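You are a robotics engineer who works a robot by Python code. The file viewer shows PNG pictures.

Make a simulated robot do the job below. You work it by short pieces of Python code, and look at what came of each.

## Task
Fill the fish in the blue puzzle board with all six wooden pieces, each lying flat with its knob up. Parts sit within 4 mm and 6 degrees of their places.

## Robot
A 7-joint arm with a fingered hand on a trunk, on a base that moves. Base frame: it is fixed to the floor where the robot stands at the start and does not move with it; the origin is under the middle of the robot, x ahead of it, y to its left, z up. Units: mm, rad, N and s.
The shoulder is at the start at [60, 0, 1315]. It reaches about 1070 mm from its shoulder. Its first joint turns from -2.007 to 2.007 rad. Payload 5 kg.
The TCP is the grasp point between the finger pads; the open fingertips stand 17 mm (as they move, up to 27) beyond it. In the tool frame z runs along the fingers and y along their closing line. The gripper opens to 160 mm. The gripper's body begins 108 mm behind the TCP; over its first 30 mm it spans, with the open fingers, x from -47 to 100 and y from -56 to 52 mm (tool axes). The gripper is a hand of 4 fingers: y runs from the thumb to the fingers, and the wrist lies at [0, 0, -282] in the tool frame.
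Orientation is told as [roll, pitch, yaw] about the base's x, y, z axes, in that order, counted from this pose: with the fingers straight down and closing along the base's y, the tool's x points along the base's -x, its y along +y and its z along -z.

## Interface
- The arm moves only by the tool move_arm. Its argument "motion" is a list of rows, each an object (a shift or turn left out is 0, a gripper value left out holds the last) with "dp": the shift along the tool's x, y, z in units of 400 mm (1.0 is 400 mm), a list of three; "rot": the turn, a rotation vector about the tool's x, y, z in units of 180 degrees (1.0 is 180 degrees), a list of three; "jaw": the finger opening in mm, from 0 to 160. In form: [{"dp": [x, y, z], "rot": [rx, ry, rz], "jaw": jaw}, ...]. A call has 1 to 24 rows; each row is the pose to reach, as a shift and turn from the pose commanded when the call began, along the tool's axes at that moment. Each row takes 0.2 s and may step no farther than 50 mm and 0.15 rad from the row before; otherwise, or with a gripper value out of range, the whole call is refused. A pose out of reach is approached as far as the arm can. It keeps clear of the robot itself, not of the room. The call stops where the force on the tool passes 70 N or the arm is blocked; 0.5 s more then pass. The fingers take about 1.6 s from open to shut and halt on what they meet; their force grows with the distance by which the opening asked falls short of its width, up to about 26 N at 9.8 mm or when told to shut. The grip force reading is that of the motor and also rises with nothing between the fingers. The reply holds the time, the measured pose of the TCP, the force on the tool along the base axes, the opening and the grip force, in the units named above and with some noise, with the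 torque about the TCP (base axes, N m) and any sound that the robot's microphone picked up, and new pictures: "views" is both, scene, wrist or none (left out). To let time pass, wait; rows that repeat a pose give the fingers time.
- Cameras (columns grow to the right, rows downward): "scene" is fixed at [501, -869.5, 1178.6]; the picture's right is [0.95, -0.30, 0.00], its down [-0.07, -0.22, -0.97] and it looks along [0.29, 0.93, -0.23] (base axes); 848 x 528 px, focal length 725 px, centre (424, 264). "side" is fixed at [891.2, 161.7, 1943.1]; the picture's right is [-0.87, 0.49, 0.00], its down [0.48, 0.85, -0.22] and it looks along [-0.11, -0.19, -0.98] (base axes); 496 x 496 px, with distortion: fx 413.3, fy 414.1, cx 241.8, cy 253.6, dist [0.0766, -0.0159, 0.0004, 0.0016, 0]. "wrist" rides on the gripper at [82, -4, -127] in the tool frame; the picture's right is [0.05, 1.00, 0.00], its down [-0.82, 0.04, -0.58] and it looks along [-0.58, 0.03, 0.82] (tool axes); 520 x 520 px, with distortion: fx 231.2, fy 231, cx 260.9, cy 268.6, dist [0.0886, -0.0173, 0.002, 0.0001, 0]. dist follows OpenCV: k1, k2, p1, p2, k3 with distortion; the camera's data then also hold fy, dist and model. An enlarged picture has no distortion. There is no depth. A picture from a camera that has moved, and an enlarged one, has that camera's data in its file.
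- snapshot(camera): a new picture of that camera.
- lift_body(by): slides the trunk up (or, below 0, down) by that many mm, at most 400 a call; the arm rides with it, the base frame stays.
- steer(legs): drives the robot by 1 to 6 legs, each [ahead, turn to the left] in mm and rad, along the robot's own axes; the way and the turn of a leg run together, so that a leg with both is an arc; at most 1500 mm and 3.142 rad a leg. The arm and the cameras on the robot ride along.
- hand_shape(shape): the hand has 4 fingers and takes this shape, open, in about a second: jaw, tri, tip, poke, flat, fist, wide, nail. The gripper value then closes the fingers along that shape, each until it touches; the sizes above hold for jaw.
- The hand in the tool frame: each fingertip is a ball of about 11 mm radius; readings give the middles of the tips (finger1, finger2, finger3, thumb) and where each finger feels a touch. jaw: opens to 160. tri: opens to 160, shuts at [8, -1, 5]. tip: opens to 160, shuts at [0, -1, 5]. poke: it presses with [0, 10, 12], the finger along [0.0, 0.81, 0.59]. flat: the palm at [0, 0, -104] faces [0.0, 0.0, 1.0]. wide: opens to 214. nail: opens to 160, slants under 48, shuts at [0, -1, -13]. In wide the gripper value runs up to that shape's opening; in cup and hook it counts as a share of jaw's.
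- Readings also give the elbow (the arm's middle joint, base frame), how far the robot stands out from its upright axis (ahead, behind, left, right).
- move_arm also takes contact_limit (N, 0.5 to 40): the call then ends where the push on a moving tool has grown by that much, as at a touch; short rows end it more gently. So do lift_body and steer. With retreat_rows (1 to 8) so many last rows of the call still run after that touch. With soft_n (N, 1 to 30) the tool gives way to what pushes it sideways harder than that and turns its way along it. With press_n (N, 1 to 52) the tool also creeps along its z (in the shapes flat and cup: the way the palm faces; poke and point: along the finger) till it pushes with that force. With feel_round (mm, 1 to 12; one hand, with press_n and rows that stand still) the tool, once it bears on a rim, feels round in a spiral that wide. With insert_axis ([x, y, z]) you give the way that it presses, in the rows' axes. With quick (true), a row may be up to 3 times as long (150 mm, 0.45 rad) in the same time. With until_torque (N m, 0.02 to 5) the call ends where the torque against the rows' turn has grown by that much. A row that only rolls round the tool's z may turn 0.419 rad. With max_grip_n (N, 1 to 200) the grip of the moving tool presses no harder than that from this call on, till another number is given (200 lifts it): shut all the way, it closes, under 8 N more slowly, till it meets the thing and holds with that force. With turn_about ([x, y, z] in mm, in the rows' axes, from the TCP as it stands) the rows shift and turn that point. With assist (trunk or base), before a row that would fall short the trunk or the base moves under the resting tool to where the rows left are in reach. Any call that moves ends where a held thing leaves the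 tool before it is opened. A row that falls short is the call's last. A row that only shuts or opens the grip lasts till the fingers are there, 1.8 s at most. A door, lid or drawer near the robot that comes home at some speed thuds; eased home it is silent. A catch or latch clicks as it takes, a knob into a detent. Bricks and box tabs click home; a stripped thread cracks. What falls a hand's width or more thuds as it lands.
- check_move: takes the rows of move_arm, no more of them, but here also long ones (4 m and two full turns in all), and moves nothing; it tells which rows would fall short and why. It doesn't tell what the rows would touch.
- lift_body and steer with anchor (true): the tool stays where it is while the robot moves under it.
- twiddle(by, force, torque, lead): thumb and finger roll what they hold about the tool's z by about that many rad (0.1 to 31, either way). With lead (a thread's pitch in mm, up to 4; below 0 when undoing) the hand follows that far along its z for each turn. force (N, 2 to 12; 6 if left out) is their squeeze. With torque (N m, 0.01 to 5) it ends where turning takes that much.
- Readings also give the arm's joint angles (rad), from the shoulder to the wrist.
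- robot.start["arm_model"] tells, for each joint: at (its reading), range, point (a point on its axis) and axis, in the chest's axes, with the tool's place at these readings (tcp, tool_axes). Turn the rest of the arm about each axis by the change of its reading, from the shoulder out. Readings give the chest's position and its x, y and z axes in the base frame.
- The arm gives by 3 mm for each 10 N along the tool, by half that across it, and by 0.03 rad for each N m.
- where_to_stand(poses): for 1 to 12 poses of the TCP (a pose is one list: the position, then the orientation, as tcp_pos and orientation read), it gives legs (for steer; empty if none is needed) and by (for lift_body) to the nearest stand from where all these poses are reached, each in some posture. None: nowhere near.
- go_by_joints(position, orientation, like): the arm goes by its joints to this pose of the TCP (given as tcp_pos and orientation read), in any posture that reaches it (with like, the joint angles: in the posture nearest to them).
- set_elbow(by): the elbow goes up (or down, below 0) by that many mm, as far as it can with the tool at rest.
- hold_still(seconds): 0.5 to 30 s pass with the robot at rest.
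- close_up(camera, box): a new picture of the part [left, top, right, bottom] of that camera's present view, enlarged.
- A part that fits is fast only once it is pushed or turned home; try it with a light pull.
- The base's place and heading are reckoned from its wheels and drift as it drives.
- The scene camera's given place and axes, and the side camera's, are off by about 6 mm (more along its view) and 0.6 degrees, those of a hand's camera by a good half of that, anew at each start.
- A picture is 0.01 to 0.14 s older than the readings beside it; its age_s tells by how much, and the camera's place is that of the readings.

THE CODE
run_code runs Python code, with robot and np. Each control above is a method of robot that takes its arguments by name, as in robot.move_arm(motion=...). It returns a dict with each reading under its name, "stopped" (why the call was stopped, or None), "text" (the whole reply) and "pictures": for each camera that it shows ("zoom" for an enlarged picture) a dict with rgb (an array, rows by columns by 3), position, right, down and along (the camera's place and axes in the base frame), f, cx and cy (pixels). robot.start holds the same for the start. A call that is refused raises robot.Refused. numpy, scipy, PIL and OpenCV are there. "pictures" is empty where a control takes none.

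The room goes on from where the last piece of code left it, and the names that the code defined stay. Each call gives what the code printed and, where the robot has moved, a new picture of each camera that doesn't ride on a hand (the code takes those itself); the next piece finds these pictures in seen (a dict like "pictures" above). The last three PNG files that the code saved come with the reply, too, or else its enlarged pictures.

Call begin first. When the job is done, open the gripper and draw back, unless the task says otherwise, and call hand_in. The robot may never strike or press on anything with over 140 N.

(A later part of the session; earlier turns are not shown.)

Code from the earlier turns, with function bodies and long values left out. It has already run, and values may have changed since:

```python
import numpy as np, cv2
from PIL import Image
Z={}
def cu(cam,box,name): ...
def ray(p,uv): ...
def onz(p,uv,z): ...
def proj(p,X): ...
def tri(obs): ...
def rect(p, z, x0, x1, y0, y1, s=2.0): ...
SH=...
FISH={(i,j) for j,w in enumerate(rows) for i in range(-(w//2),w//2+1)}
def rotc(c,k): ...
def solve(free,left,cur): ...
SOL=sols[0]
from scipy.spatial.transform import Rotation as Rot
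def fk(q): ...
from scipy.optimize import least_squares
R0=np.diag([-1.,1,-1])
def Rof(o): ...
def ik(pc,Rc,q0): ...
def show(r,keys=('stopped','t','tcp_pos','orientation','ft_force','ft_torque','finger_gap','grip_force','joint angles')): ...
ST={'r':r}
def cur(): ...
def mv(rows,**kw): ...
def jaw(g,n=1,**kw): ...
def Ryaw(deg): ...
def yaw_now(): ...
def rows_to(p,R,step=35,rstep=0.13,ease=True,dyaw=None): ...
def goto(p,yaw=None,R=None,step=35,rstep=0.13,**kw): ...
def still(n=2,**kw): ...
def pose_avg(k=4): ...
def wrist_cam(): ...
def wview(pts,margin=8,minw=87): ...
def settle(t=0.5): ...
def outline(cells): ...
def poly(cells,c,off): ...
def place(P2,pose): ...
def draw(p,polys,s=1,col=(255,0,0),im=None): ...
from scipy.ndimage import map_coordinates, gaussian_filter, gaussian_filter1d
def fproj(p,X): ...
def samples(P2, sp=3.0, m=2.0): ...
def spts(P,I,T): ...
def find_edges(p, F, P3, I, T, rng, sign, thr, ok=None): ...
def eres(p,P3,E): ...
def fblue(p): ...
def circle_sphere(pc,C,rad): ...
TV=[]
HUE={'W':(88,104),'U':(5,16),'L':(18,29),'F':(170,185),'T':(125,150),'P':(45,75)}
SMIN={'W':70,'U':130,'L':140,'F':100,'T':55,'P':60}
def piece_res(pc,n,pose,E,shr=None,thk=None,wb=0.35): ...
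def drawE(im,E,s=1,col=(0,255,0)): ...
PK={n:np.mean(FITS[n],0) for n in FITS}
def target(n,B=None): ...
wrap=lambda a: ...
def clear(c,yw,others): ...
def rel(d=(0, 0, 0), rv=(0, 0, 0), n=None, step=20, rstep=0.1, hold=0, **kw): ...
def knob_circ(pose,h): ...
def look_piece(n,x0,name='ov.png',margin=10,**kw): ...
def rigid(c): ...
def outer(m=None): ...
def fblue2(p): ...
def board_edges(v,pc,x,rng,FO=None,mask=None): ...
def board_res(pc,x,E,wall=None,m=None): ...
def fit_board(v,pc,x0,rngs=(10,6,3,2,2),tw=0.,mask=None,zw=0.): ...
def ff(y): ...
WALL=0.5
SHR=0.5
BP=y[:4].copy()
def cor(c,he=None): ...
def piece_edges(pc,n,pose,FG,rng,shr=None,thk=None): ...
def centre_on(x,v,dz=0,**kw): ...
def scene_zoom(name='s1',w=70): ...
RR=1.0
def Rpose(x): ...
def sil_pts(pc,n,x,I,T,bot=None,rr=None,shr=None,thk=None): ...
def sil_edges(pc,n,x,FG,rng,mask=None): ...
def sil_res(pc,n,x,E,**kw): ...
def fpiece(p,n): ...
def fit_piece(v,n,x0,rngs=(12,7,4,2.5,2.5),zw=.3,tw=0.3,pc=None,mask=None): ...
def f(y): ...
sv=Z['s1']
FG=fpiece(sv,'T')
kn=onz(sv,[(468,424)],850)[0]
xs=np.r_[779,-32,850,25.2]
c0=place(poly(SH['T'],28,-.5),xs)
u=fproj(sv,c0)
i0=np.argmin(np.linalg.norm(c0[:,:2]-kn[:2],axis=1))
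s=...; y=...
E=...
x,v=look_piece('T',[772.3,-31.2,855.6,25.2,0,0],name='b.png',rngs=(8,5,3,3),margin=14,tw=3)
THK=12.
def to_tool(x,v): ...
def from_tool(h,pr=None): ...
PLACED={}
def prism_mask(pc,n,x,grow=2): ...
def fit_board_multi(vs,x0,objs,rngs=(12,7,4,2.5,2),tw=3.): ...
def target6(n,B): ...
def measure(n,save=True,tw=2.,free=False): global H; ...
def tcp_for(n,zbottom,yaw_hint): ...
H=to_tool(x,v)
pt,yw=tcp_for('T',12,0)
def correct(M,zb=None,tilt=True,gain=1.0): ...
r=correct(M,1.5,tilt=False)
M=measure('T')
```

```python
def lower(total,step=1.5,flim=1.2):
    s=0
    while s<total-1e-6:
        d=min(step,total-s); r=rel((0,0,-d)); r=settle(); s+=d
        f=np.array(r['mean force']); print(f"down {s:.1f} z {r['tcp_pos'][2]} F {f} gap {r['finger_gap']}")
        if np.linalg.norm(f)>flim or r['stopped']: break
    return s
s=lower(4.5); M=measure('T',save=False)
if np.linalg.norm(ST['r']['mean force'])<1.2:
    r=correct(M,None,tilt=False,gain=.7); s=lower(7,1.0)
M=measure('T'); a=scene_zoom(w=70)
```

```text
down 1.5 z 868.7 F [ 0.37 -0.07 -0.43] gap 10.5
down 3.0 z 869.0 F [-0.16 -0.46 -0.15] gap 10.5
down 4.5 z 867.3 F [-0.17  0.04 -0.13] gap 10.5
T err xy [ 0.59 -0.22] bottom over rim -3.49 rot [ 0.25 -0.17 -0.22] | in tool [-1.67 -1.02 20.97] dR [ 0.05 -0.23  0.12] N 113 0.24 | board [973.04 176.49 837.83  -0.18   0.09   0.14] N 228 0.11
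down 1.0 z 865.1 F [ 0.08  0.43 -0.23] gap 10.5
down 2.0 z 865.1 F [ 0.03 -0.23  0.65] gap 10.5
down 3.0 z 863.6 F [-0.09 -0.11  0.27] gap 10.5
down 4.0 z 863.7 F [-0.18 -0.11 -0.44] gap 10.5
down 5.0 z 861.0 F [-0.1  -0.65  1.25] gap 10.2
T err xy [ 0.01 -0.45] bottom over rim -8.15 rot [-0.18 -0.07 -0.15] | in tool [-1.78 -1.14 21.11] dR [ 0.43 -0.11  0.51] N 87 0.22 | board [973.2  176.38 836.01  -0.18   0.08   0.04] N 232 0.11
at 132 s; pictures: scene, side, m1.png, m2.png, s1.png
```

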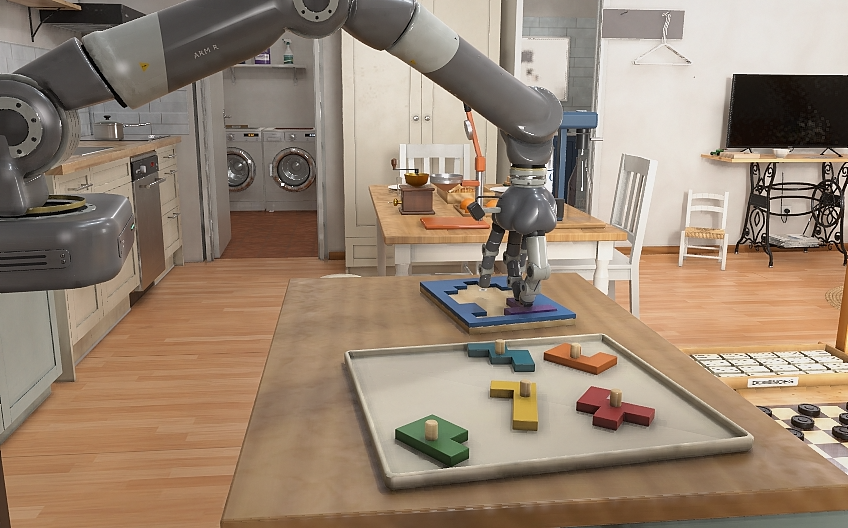

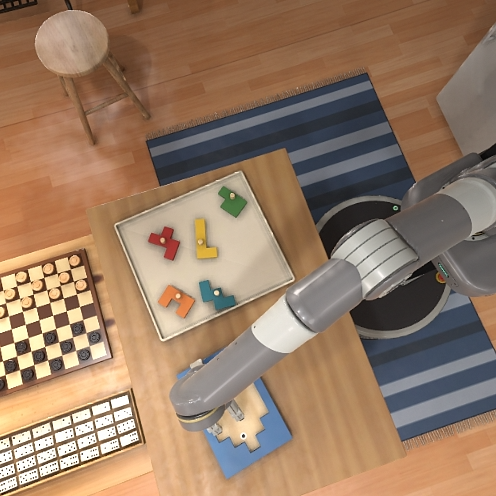

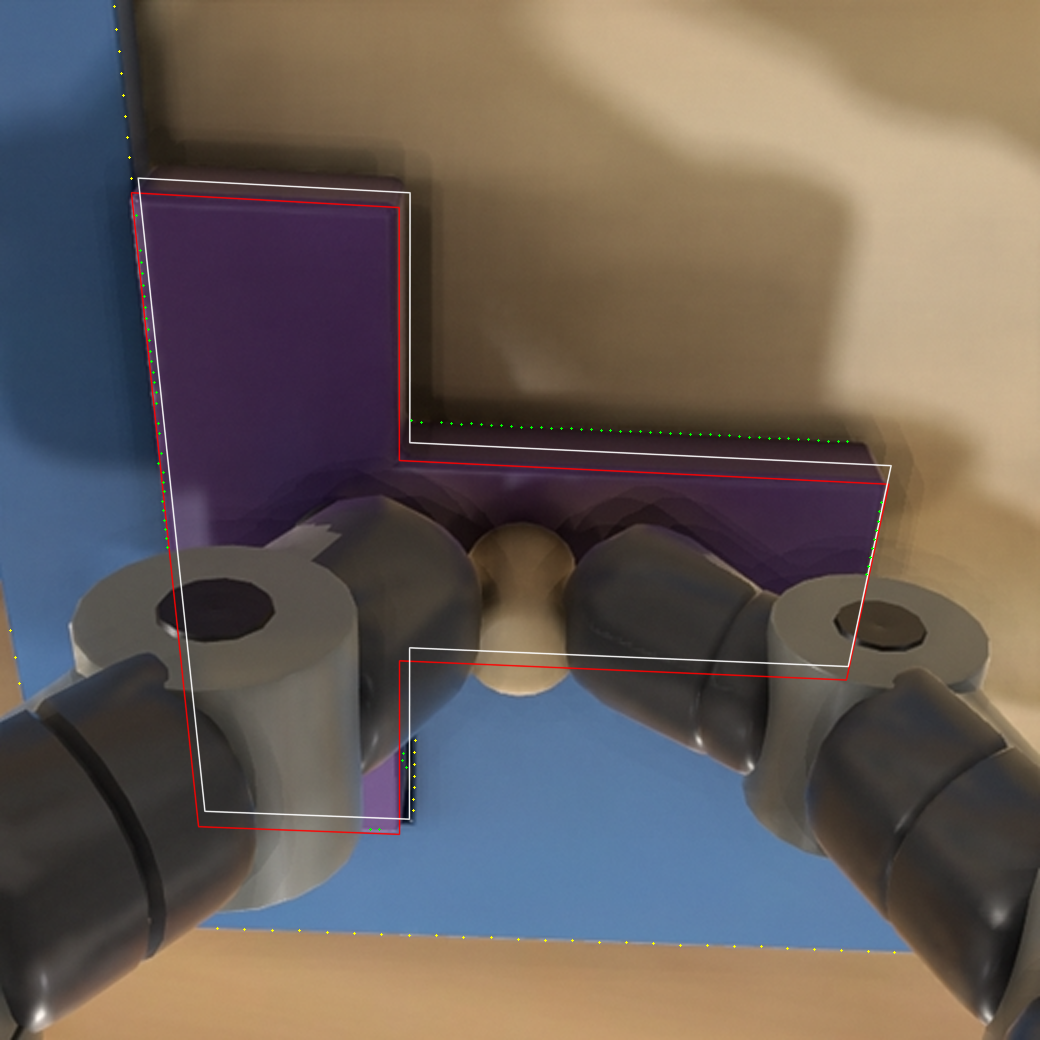

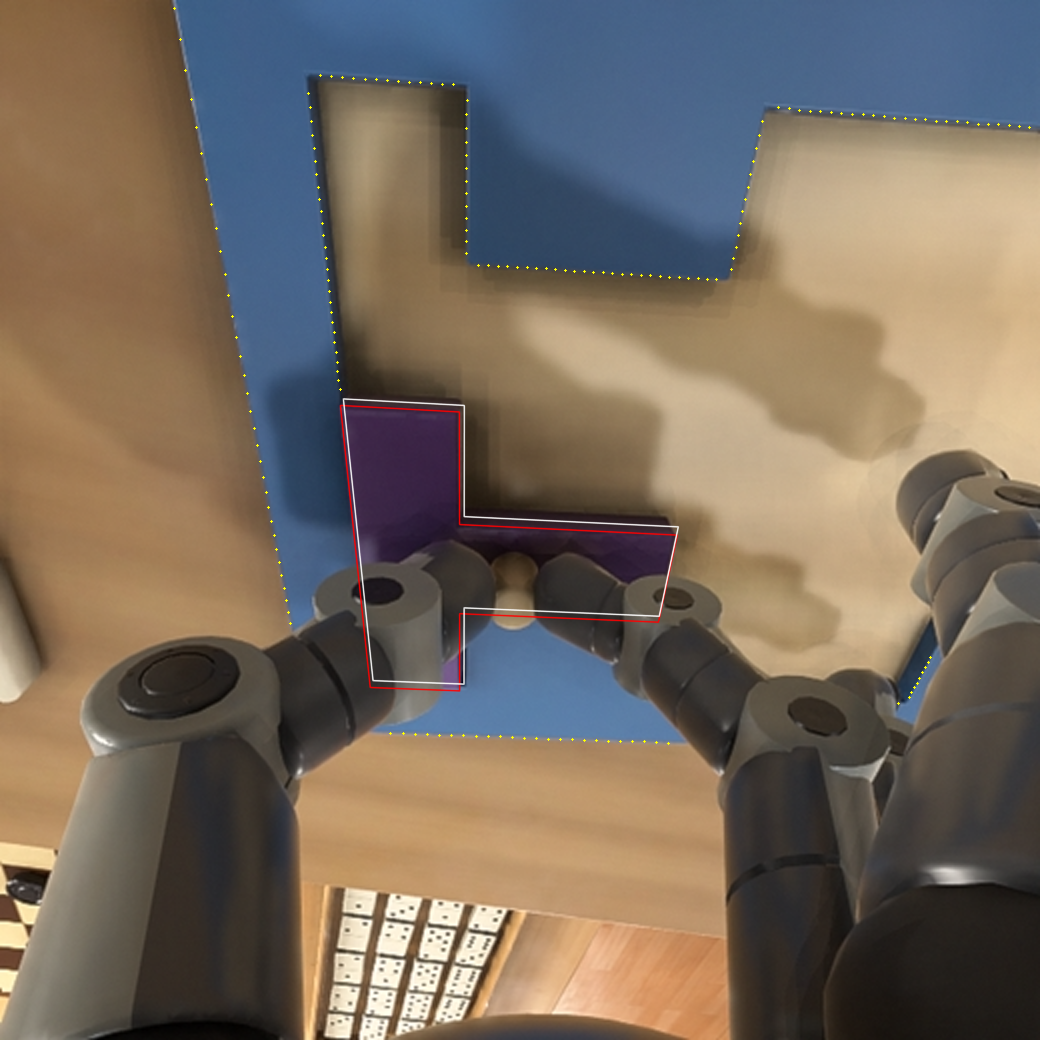

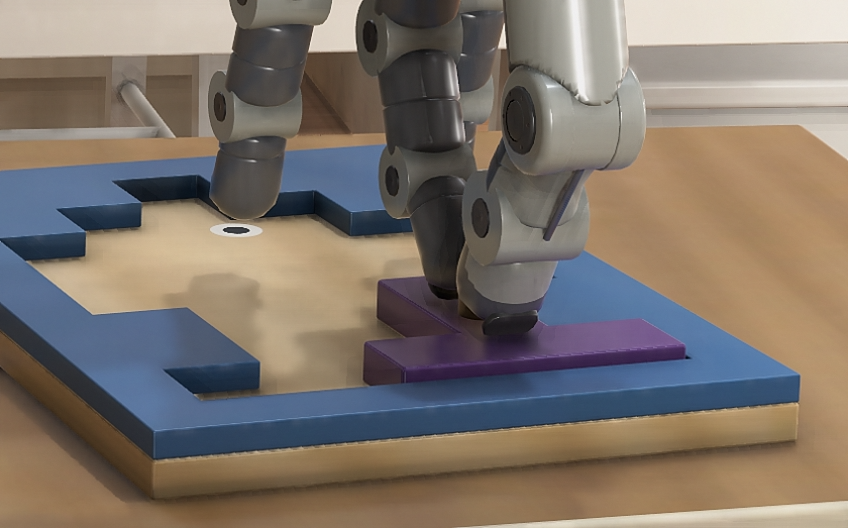

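```python
def release():
    r=rel((0,0,0.5)); r=mv([{'jaw':16}]*2); print('opened',r['finger_gap'],r['grip_force'],r['ft_force'],r['fingertips'])
    r=rel((0,0,1.5)); r=mv([{'jaw':24}]*2)
    r=rel((0,0,30),step=6); r=rel((0,0,25),step=12); return settle()
def check_placed(names,name='c.png'):
    z=dict(robot.close_up(camera='wrist',box=[80,30,440,390])['pictures']['zoom']); z['tcp']=cur()
    vs={n:wview(place(poly(SH[n],28,0),target(n)+[0,0,4,0]),margin=14) for n in names}
    objs=[(n,target(n)+[0,0,4,0]) for n in set(names)|set(PLACED)]
    B,Es,NB,mb=fit_board_multi([z]+list(vs.values()),np.r_[BP,0,0],objs); print('board',B.round(2),NB,round(mb,2))
    pc=cor(z); im=draw(pc,[place(poly(FISH,28,WALL),B)],s=2,col=(255,255,0))
    for n in names:
        t=target6(n,B); x0=t.copy(); x0[:3]+=4*Rpose(B)[:,2]
        x,E,N,m=fit_piece(vs[n],n,x0,rngs=(10,6,3,3),tw=5,zw=5)
        print(n,'off',(Rpose(B).T@(x[:3]-t[:3])).round(2),'rot',(x[3:]-t[3:]).round(2),N,round(m,2))
        im=draw(pc,[place(poly(SH[n],28,-SHR),x)],s=2,im=im)
    Image.fromarray(im).save(name); return B
r=release(); r=jaw(90,2); r=settle(); B=check_placed('T')
PLACED['T']=target('T')+[0,0,4,0]
ORDER='TWLFUP'
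def clear(c,yw,others):
    R=Ryaw(yw)[:2,:2]; m1=m2=999
    for o in others:
        l=R.T@(np.array(o[:2])-c[:2])
        m1=min(m1,np.hypot(l[0],max(0,abs(l[1])-35)))
        m2=min(m2,np.hypot(abs(l[0])-30,max(0,abs(l[1]-107)-17)))
    return round(m1),round(m2)
for i,n in enumerate(ORDER):
    if i==0: continue
    com=np.mean(SH[n],0); a=np.degrees(np.arctan2(com[1],com[0]))+PK[n][3]-90
    d=wrap(target(n)[3]-PK[n][3])
    for yw in (a-360,a-180,a,a+180):
        for dd in (d,d-360*np.sign(d)):
            if -235<yw<60 and -235<yw+dd<60:
                for off in (-30,-15,0,15,30):
                    print(n,off,round(yw+off),round(yw+dd+off),clear(PK[n],yw+off,[PK[m] for m in ORDER[i+1:]]),clear(target(n),yw+dd+off,[target(m) for m in ORDER[:i]]))
```

```text
opened 14.3 0.1 [0.1, 0.5, 1.9] [[30.0, 95.9, 2.9], [0.0, 15.5, 6.0], [-29.6, 97.0, 2.9], [0.3, -19.6, 4.0]]
board [971.77 176.81 836.29  -0.16   0.07   0.12] 375 0.11
T off [-0.24 -0.61  4.26] rot [ 0.02 -0.2  -0.19] 164 0.28
W -30 -91 -165 (71, 11) (54, 79)
W -15 -76 -150 (77, 36) (48, 65)
W 0 -61 -135 (85, 60) (40, 51)
W 15 -46 -120 (94, 84) (31, 42)
W 30 -31 -105 (100, 106) (24, 39)
L -30 -99 15 (72, 9) (29, 137)
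L -15 -84 30 (78, 34) (28, 126)
L 0 -69 45 (86, 31) (31, 114)
L 15 -54 60 (95, 36) (39, 99)
L 30 -39 75 (102, 29) (47, 84)
F -30 13 -120 (127, 41) (73, 64)
F -15 28 -105 (133, 71) (81, 85)
F 0 43 -90 (140, 99) (84, 105)
F 15 58 -75 (149, 122) (81, 123)
F 30 73 -60 (157, 103) (73, 139)
U -30 -89 -30 (284, 378) (11, 60)
U -15 -74 -15 (279, 392) (20, 45)
U 0 -59 0 (277, 402) (28, 34)
U 15 -44 15 (278, 397) (29, 34)
U 30 -29 30 (281, 386) (28, 38)
P -30 -67 -94 (999, 999) (33, 26)
P -15 -52 -79 (999, 999) (41, 15)
P 0 -37 -64 (999, 999) (47, 16)
P 15 -22 -49 (999, 999) (44, 28)
P 30 -7 -34 (999, 999) (45, 19)
at 140 s; pictures: scene, side, c.png
```

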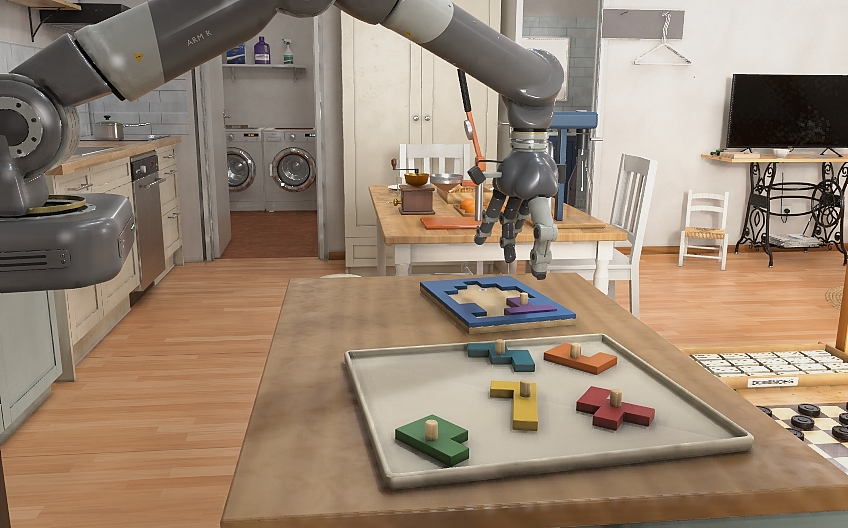

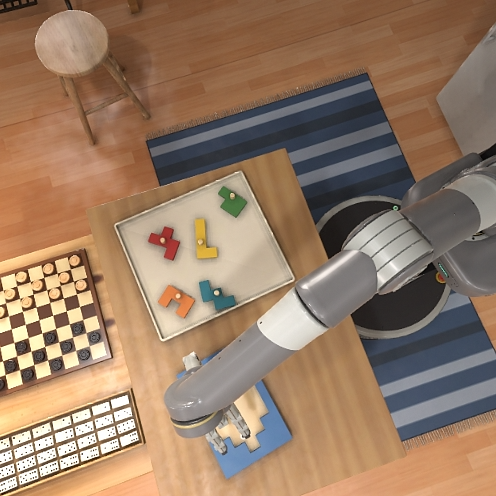

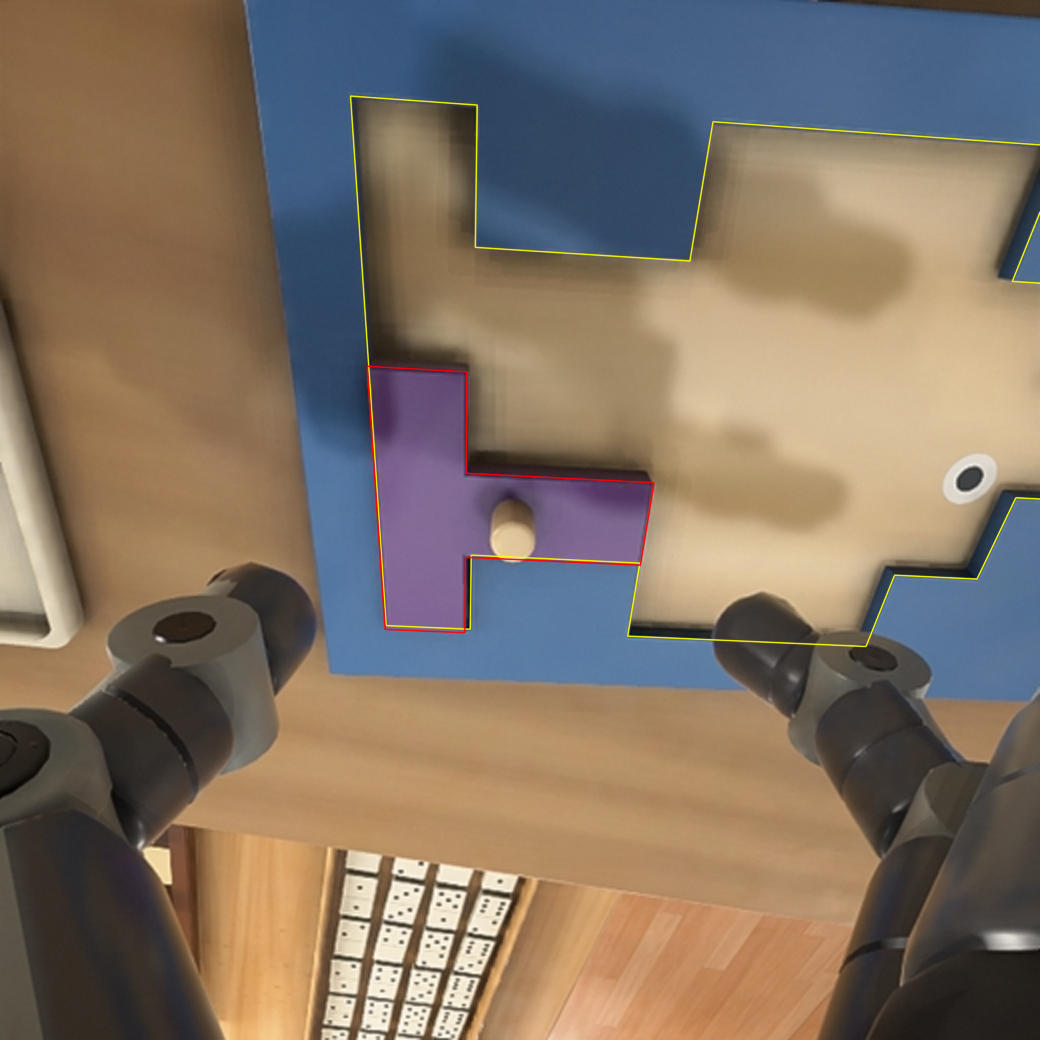

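```python
GX,GY=-0.3,-0.6
def approach(n,yw):
    p,R=cur()
    if p[2]<910: rel((0,0,915-p[2]),step=15)
    x0=np.r_[PK[n][:2],835.3,PK[n][3]]
    y0=yaw_now()
    if abs(yw-y0)>150:
        goto(((p[0]+x0[0])/2,(p[1]+x0[1])/2,920),(yw+y0)/2)
    r=goto((x0[0],x0[1],915),yw); r=jaw(30,2); r=settle()
    for zt in (42,25):
        x,v=look_piece(n,x0,name='a.png',rngs=(14,8,5,3,3),zw=2.,margin=14)
        _,E,N,m=fit_piece(v,n,x,rngs=(3,),zw=2)
        if N<60 or np.linalg.norm(x[:2]-x0[:2])>5: print('NOT AS EXPECTED'); return None,None
        p,R=v['tcp']; r=centre_on(x,v,dz=-(p[2]-x[2]-zt),step=10); r=settle(); x0=np.r_[x[:2],835.3,x[3]]
        if r['stopped']: return None,None
    x,v=look_piece(n,x0,name='a.png',rngs=(14,8,5,3,3),zw=1.,margin=14); show(r)
    return x,v
x,v=approach('W',-61); a=scene_zoom()
```

```text
W pose [876.52   7.8  832.9  -15.48] in tool [-0.44 -1.08 81.6 ] N 166 0.2
W pose [875.51   6.77 835.   -15.6 ] in tool [ 0.56 -1.6  40.01] N 93 0.15
W pose [876.2    7.5  833.55 -15.18] in tool [-1.88  0.51 27.63] N 124 0.23
{'stopped': None, 't': 148.1, 'tcp_pos': [875.0, 8.8, 861.2], 'orientation': [-0.003, 0.006, -1.068], 'ft_force': [0.2, 0.7, 0.0], 'ft_torque': [-0.02, -0.05, 0.02], 'finger_gap': 29.8, 'grip_force': 0.0, 'joint angles': [0.206, 0.756, -0.019, 1.607, -0.22, 0.915, -0.984]}
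at 148 s; pictures: scene, side, a.png, s1.png
```

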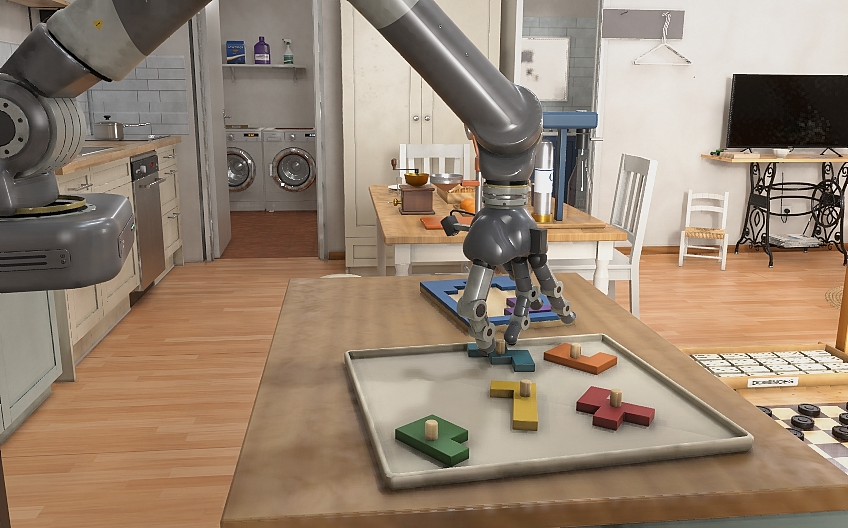

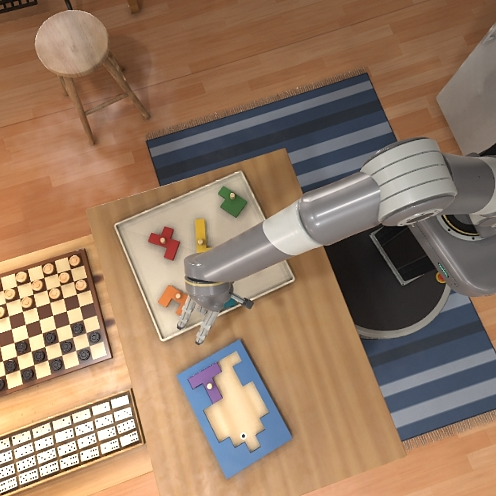

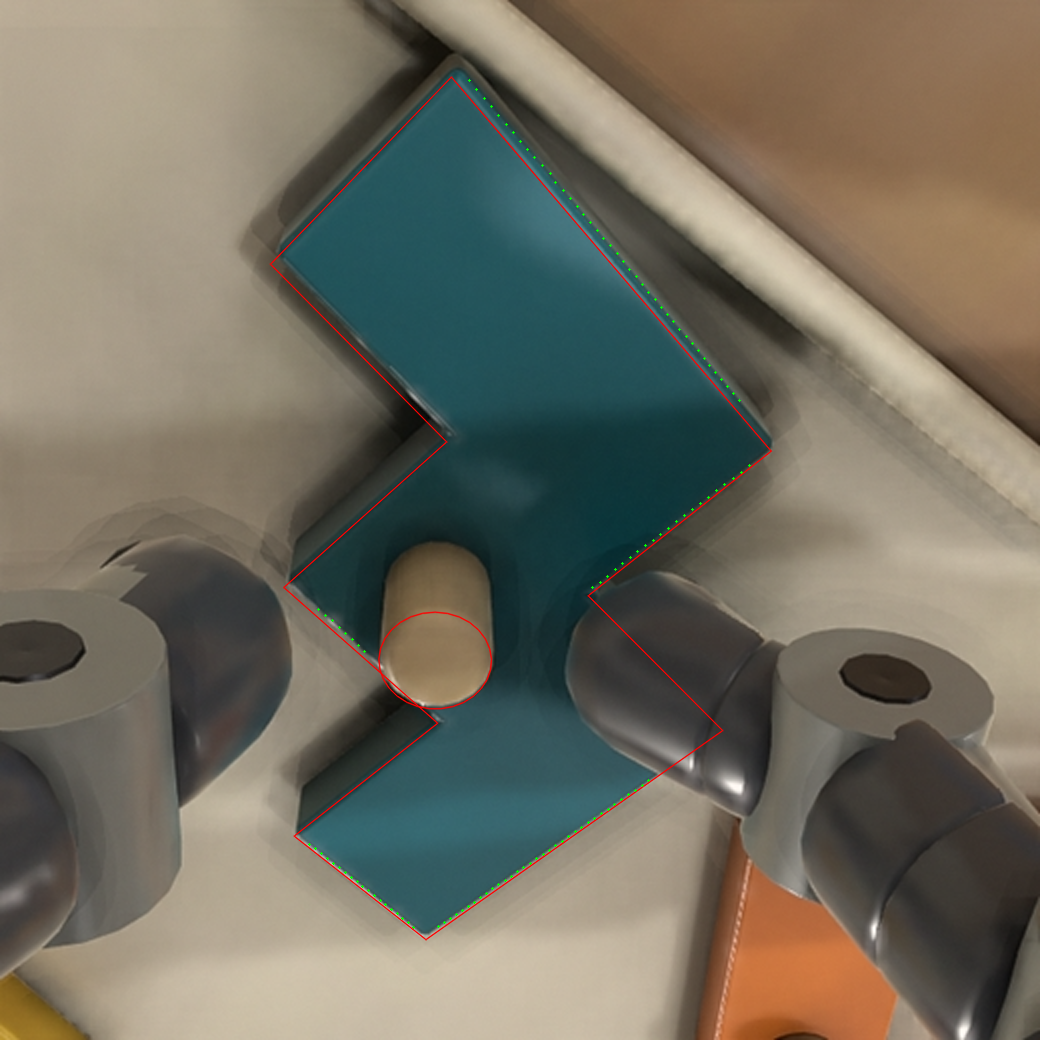

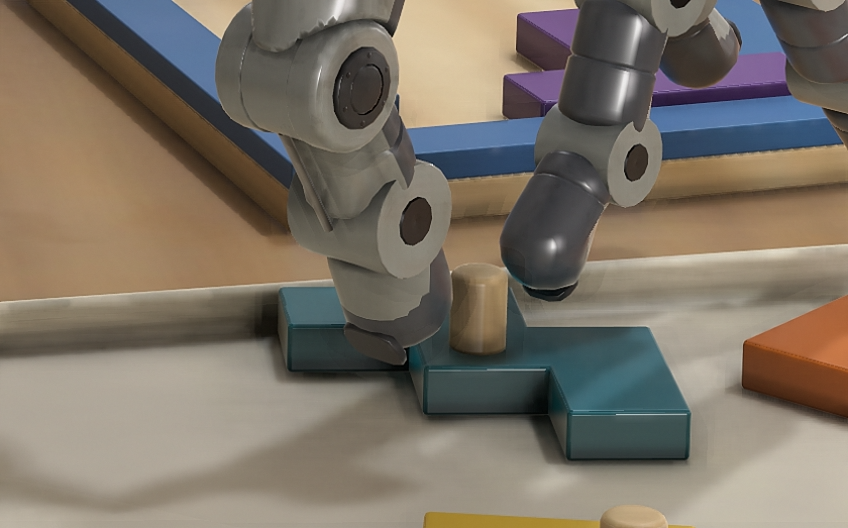

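```python
def sil_pts(pc,n,x,I,T,bot=None,rr=None,shr=None,thk=None):
    rr=RR if rr is None else rr; shr=SHR if shr is None else shr; thk=THK if thk is None else thk
    P=place(poly(SH[n],28,-shr-rr),x); up=Rpose(x)[:,2]
    X=spts(P,I,T); d=P[(I+1)%len(P)]-P[I]; d/=np.linalg.norm(d,axis=1,keepdims=True); out=np.cross(d,up)
    if bot is None: bot=(((pc['position']-X)*out).sum(1)>0).astype(int)
    X=X-np.where(bot==1,thk-rr,rr)[:,None]*up
    m=np.cross(d,X-pc['position']); m/=np.linalg.norm(m,axis=1,keepdims=True); m*=np.sign((m*out).sum(1))[:,None]
    m=np.where((bot==2)[:,None],0.95*out+0.3*up,m)
    return X+rr*m,d,m,bot
def sil_edges(pc,n,x,FG,rng,mask=None):
    F,G,ok=FG; I,T=samples(poly(SH[n],28,-SHR-RR),1.2,1.5)
    X,d,m,bot=sil_pts(pc,n,x,I,T); k=bot==1
    X2=sil_pts(pc,n,x,I,T,np.full(len(I),2))[0]
    u=fproj(pc,X); t=fproj(pc,X+d)-u; t/=np.linalg.norm(t,axis=1,keepdims=True); nn=np.c_[t[:,1],-t[:,0]]
    nn*=np.sign(((fproj(pc,X+m)-u)*nn).sum(1))[:,None]
    u2=fproj(pc,X2); wh=np.where(k,((u-u2)*nn).sum(1),0)
    I=np.r_[I,I[k]];T=np.r_[T,T[k]];bot=np.r_[bot,np.full(k.sum(),2)];u=np.r_[u,u2[k]];t=np.r_[t,t[k]];nn=np.r_[nn,nn[k]];wh=np.r_[wh,wh[k]]
    s=np.arange(-rng-3,rng+3.01,0.25); rgb=pc['rgb'].astype(float)
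    def prof(A):
        o=0
        for k in (-2,-1,0,1,2):
            Q=u[:,None]+nn[:,None]*s[None,:,None]+t[:,None]*k
            o=o+map_coordinates(A,[Q[...,1]-.5,Q[...,0]-.5],order=1,mode='nearest')/5
        return o
    g=-gaussian_filter1d(prof(G),4,axis=1,order=1)*4; g[:,:12]=0; g[:,-12:]=0
    j=g.argmax(1); gm=g.max(1)
    C=np.stack([prof(rgb[...,k]) for k in range(3)],-1); gc=np.linalg.norm(gaussian_filter1d(C,3,axis=1,order=1)*4,axis=2)
    gw=np.where(np.abs(np.arange(len(s))[None]-j[:,None])<=7,gc,0); j2=gw.argmax(1)
    pk=(np.abs(j2-j)<7)&(gw.max(1)>5); jj=np.where(pk&(bot<2),j2,j)
    e=u+nn*s[jj][:,None]; Hh,W=F.shape
    smp=lambda A,q:map_coordinates(A.astype(float),[q[:,1]-.5,q[:,0]-.5],order=0,mode='nearest')
    good=(gm>4)&(j>12)&(j<len(s)-13)&(e>4).all(1)&(e[:,0]<W-4)&(e[:,1]<Hh-4)&((smp(ok,e-3*nn)+smp(ok,e-5*nn))>.5)&((bot==2)|(smp(ok,e+4*nn)<.5))
    good&=(bot==0)|(wh<1.5)&(bot==1)|(np.abs(s[jj])<0.35*wh)&(wh>5)
    if mask is not None: good&=(smp(mask,e)<.5)
    return I[good],T[good],e[good],nn[good],bot[good]
def sil_res(pc,n,x,E,**kw):
    X=sil_pts(pc,n,x,E[0],E[1],E[4],**kw)[0]; return ((fproj(pc,X)-E[2])*E[3]).sum(1)*np.where(E[4]==2,.4,1)
def knob_circ(pose,h): 
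    t=np.linspace(0,2*np.pi,30); P=place(6.5*np.c_[np.cos(t),np.sin(t)],pose); return P+Rpose(pose)[:,2]*h
x,v=look_piece('W',[876,7.5,835.3,-15.5],name='a.png',rngs=(10,6,4,3,3),zw=.3,margin=14)
for vv in TV:
    n=vv['n']; x0=[731.9,-85.7,835,20.8] if n=='T' else [*PK[n][:2],835,PK[n][3]]
    xx,E,N,m=fit_piece(vv,n,x0,rngs=(14,8,5,3,3)); print(n,xx.round(2),N,round(m,2))
```

```text
W pose [875.96   7.68 833.93 -15.08] in tool [-1.6   0.38 27.26] N 178 0.29
W [875.47   8.37 835.04 -15.53] 225 0.21
U [967.67 -33.52 835.21  30.51] 292 0.24
L [ 848.42 -134.    835.23  -24.59] 183 0.07
F [ 935.97 -188.25  834.06   42.7 ] 275 0.2
T [731.81 -85.   834.5   20.76] 291 0.21
P [ 709.93 -208.36  834.79   25.99] 145 0.05
T [730.85 -85.61 835.05  20.92] 200 0.27
P [ 709.32 -208.72  834.71   26.1 ] 233 0.19
L [ 848.67 -134.31  835.49  -24.54] 213 0.02
F [ 936.35 -188.78  834.16   42.99] 239 0.29
W [875.62   7.85 833.05 -15.34] 181 0.22
U [967.61 -34.05 833.93  30.36] 294 0.28
at 148 s; pictures: a.png
```

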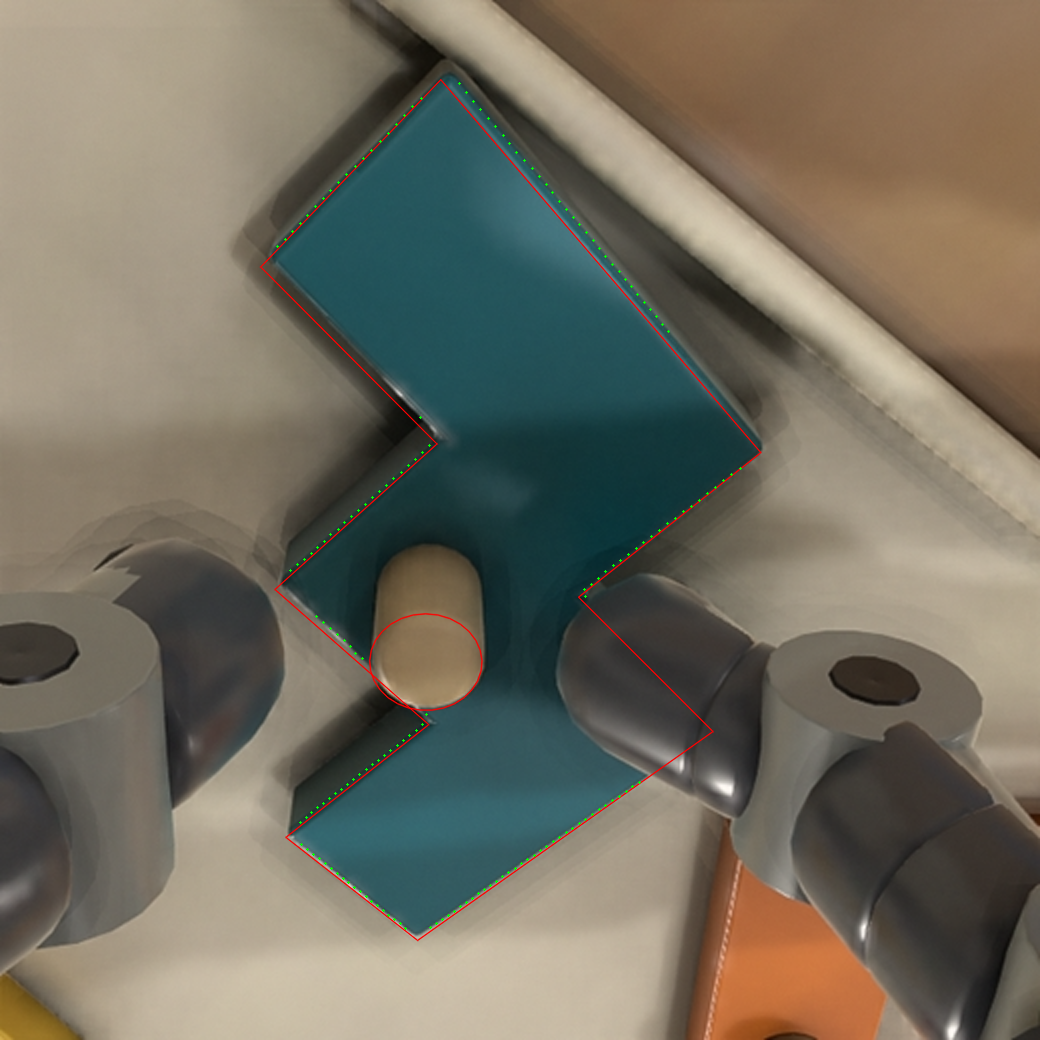

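```python
def grazing(pc,n,x,E):
    P=place(poly(SH[n],28,-SHR),x); up=Rpose(x)[:,2]; I,T=E[:2]
    X=spts(P,I,T); d=P[(I+1)%len(P)]-P[I]; d/=np.linalg.norm(d,axis=1,keepdims=True); out=np.cross(d,up)
    vv=pc['position']-X; a=(vv*out).sum(1)/np.abs(vv@up)
    return (a>-0.04)&(a<0.24)
def fit_piece(v,n,x0,rngs=(12,7,4,2.5,2.5),zw=.3,tw=0.3,pc=None,mask=None):
    if pc is None: pc=cor(v)
    FG=fpiece(v,n); x=np.array(x0,float); x0=x.copy()
    for it,rng in enumerate(rngs):
        E=sil_edges(pc,n,x,FG,rng,mask); g=grazing(pc,n,x,E)
        if it<len(rngs)-1: E=tuple(a[~g] for a in E); wg=1
        else: wg=np.where(g,.4,1)
        def f(y):
            r=sil_res(pc,n,y,E); k=max(.5,rng/5); r=wg*np.sign(r)*k*np.sqrt(np.log1p((r/k)**2))
            r=[r,[(max(zw,5) if rng>4 else zw)*(y[2]-x0[2])],.05*(y[[0,1,3]]-x0[[0,1,3]])]
            if len(y)>4: r.append((max(tw,5) if rng>4 else tw)*(y[4:6]-x0[4:6]))
            return np.concatenate(r)
        s=least_squares(f,x); x=s.x
    return x,(E,),len(E[0]),np.median(np.abs(s.fun))
x,v=look_piece('W',[876,7.5,835.3,-15.5],name='a.png',rngs=(10,6,4,3,3),zw=.3,margin=14)
for vv in TV:
    n=vv['n']; x0=[731.9,-85.7,835,20.8] if n=='T' else [*PK[n][:2],835,PK[n][3]]
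    xx,E,N,m=fit_piece(vv,n,x0,rngs=(14,8,5,3,3)); print(n,xx.round(2),N,round(m,2))
```

```text
W pose [875.6    9.03 835.32 -15.49] in tool [-0.25  0.72 25.88] N 177 0.11
W [875.38   8.31 835.22 -15.55] 216 0.07
U [967.86 -33.59 834.98  30.51] 291 0.18
L [ 848.39 -134.03  835.3   -24.6 ] 182 0.07
F [ 935.89 -188.26  834.17   42.69] 271 0.18
T [731.81 -84.99 834.5   20.76] 291 0.18
P [ 709.94 -208.37  834.77   25.99] 145 0.04
T [730.9  -85.58 834.93  20.9 ] 200 0.23
P [ 709.27 -208.9   834.44   26.14] 228 0.11
L [ 848.6  -134.35  835.32  -24.56] 214 0.07
F [ 936.35 -188.78  834.16   42.99] 239 0.29
W [875.63   7.9  833.06 -15.32] 181 0.22
U [967.61 -34.05 833.93  30.36] 294 0.28
at 148 s; pictures: a.png
```

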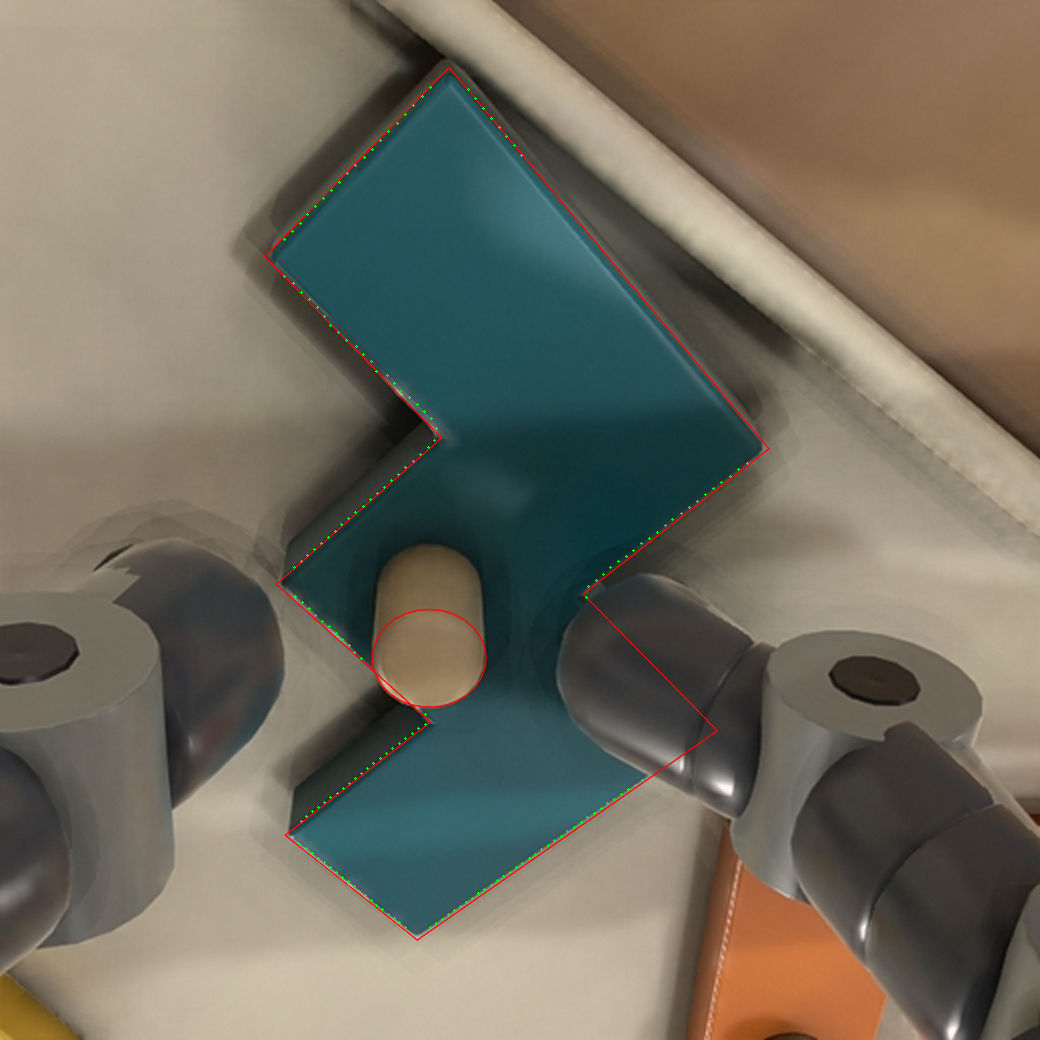

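```python
GX,GY=0.2,-0.5
def grasp(n,x,v,zt=20.9):
    global H
    p,R=v['tcp']; r=centre_on(x,v,dz=-(p[2]-x[2]-zt),step=2.5); r=settle(); print('F',r['mean force'],r.get('touch'))
    x,v=look_piece(n,x,name='a.png',rngs=(10,6,4,3,3),zw=1.,margin=14)
    l=to_tool(x,v)[0]
    if np.hypot(l[0]-GX,l[1]-GY)>0.7 or abs(l[2]-zt)>.6:
        p,R=v['tcp']; r=centre_on(x,v,dz=-(p[2]-x[2]-zt)); r=settle(); print('F',r['mean force'],r.get('touch'))
        x,v=look_piece(n,x,name='a.png',rngs=(10,6,4,3,3),zw=1.,margin=14)
    H=to_tool(x,v)
    r=jaw(18,2); r=mv([{'jaw':0}]*3,max_grip_n=10); r=settle(); print(r['finger_gap'],r['grip_force'],r.get('touch'),r['mean force'])
    x,v=look_piece(n,np.r_[x[:4],0,0],name='a.png',rngs=(12,8,5,3,3),zw=3.,tw=3,margin=14); H=to_tool(x,v)
    r=rel((0,0,22),step=4); r=settle(); print(r['finger_gap'],r['grip_force'],r.get('touch'),r['mean force'])
    x,v=look_piece(n,from_tool(H),name='b.png',rngs=(10,6,4,3,3),zw=3.,tw=2,margin=14); H=to_tool(x,v)
    return x,v
x,v=grasp('W',x,v); a=scene_zoom()
```

```text
F [0.04, 0.21, -0.01] None
W pose [875.76   8.3  835.87 -15.5 ] in tool [ 0.67 -0.35 21.04] N 187 0.07
8.2 10.1 [None, [0.2, 6.4, 6.8], None, [-0.3, -7.9, 5.2]] [-0.2, -0.16, 0.48]
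W pose [876.93   8.92 836.02 -15.31  -0.18  -0.28] in tool [ 0.65  0.98 20.69] N 162 0.1
8.2 10.2 [None, [-0.5, 6.7, 5.3], None, [0.3, -7.4, 5.8]] [-0.03, -0.39, -0.74]
W pose [877.71   9.24 856.73 -15.37  -0.15  -0.52] in tool [ 0.46  0.74 20.67] N 161 0.02
at 155 s; pictures: scene, side, a.png, b.png, s1.png
```

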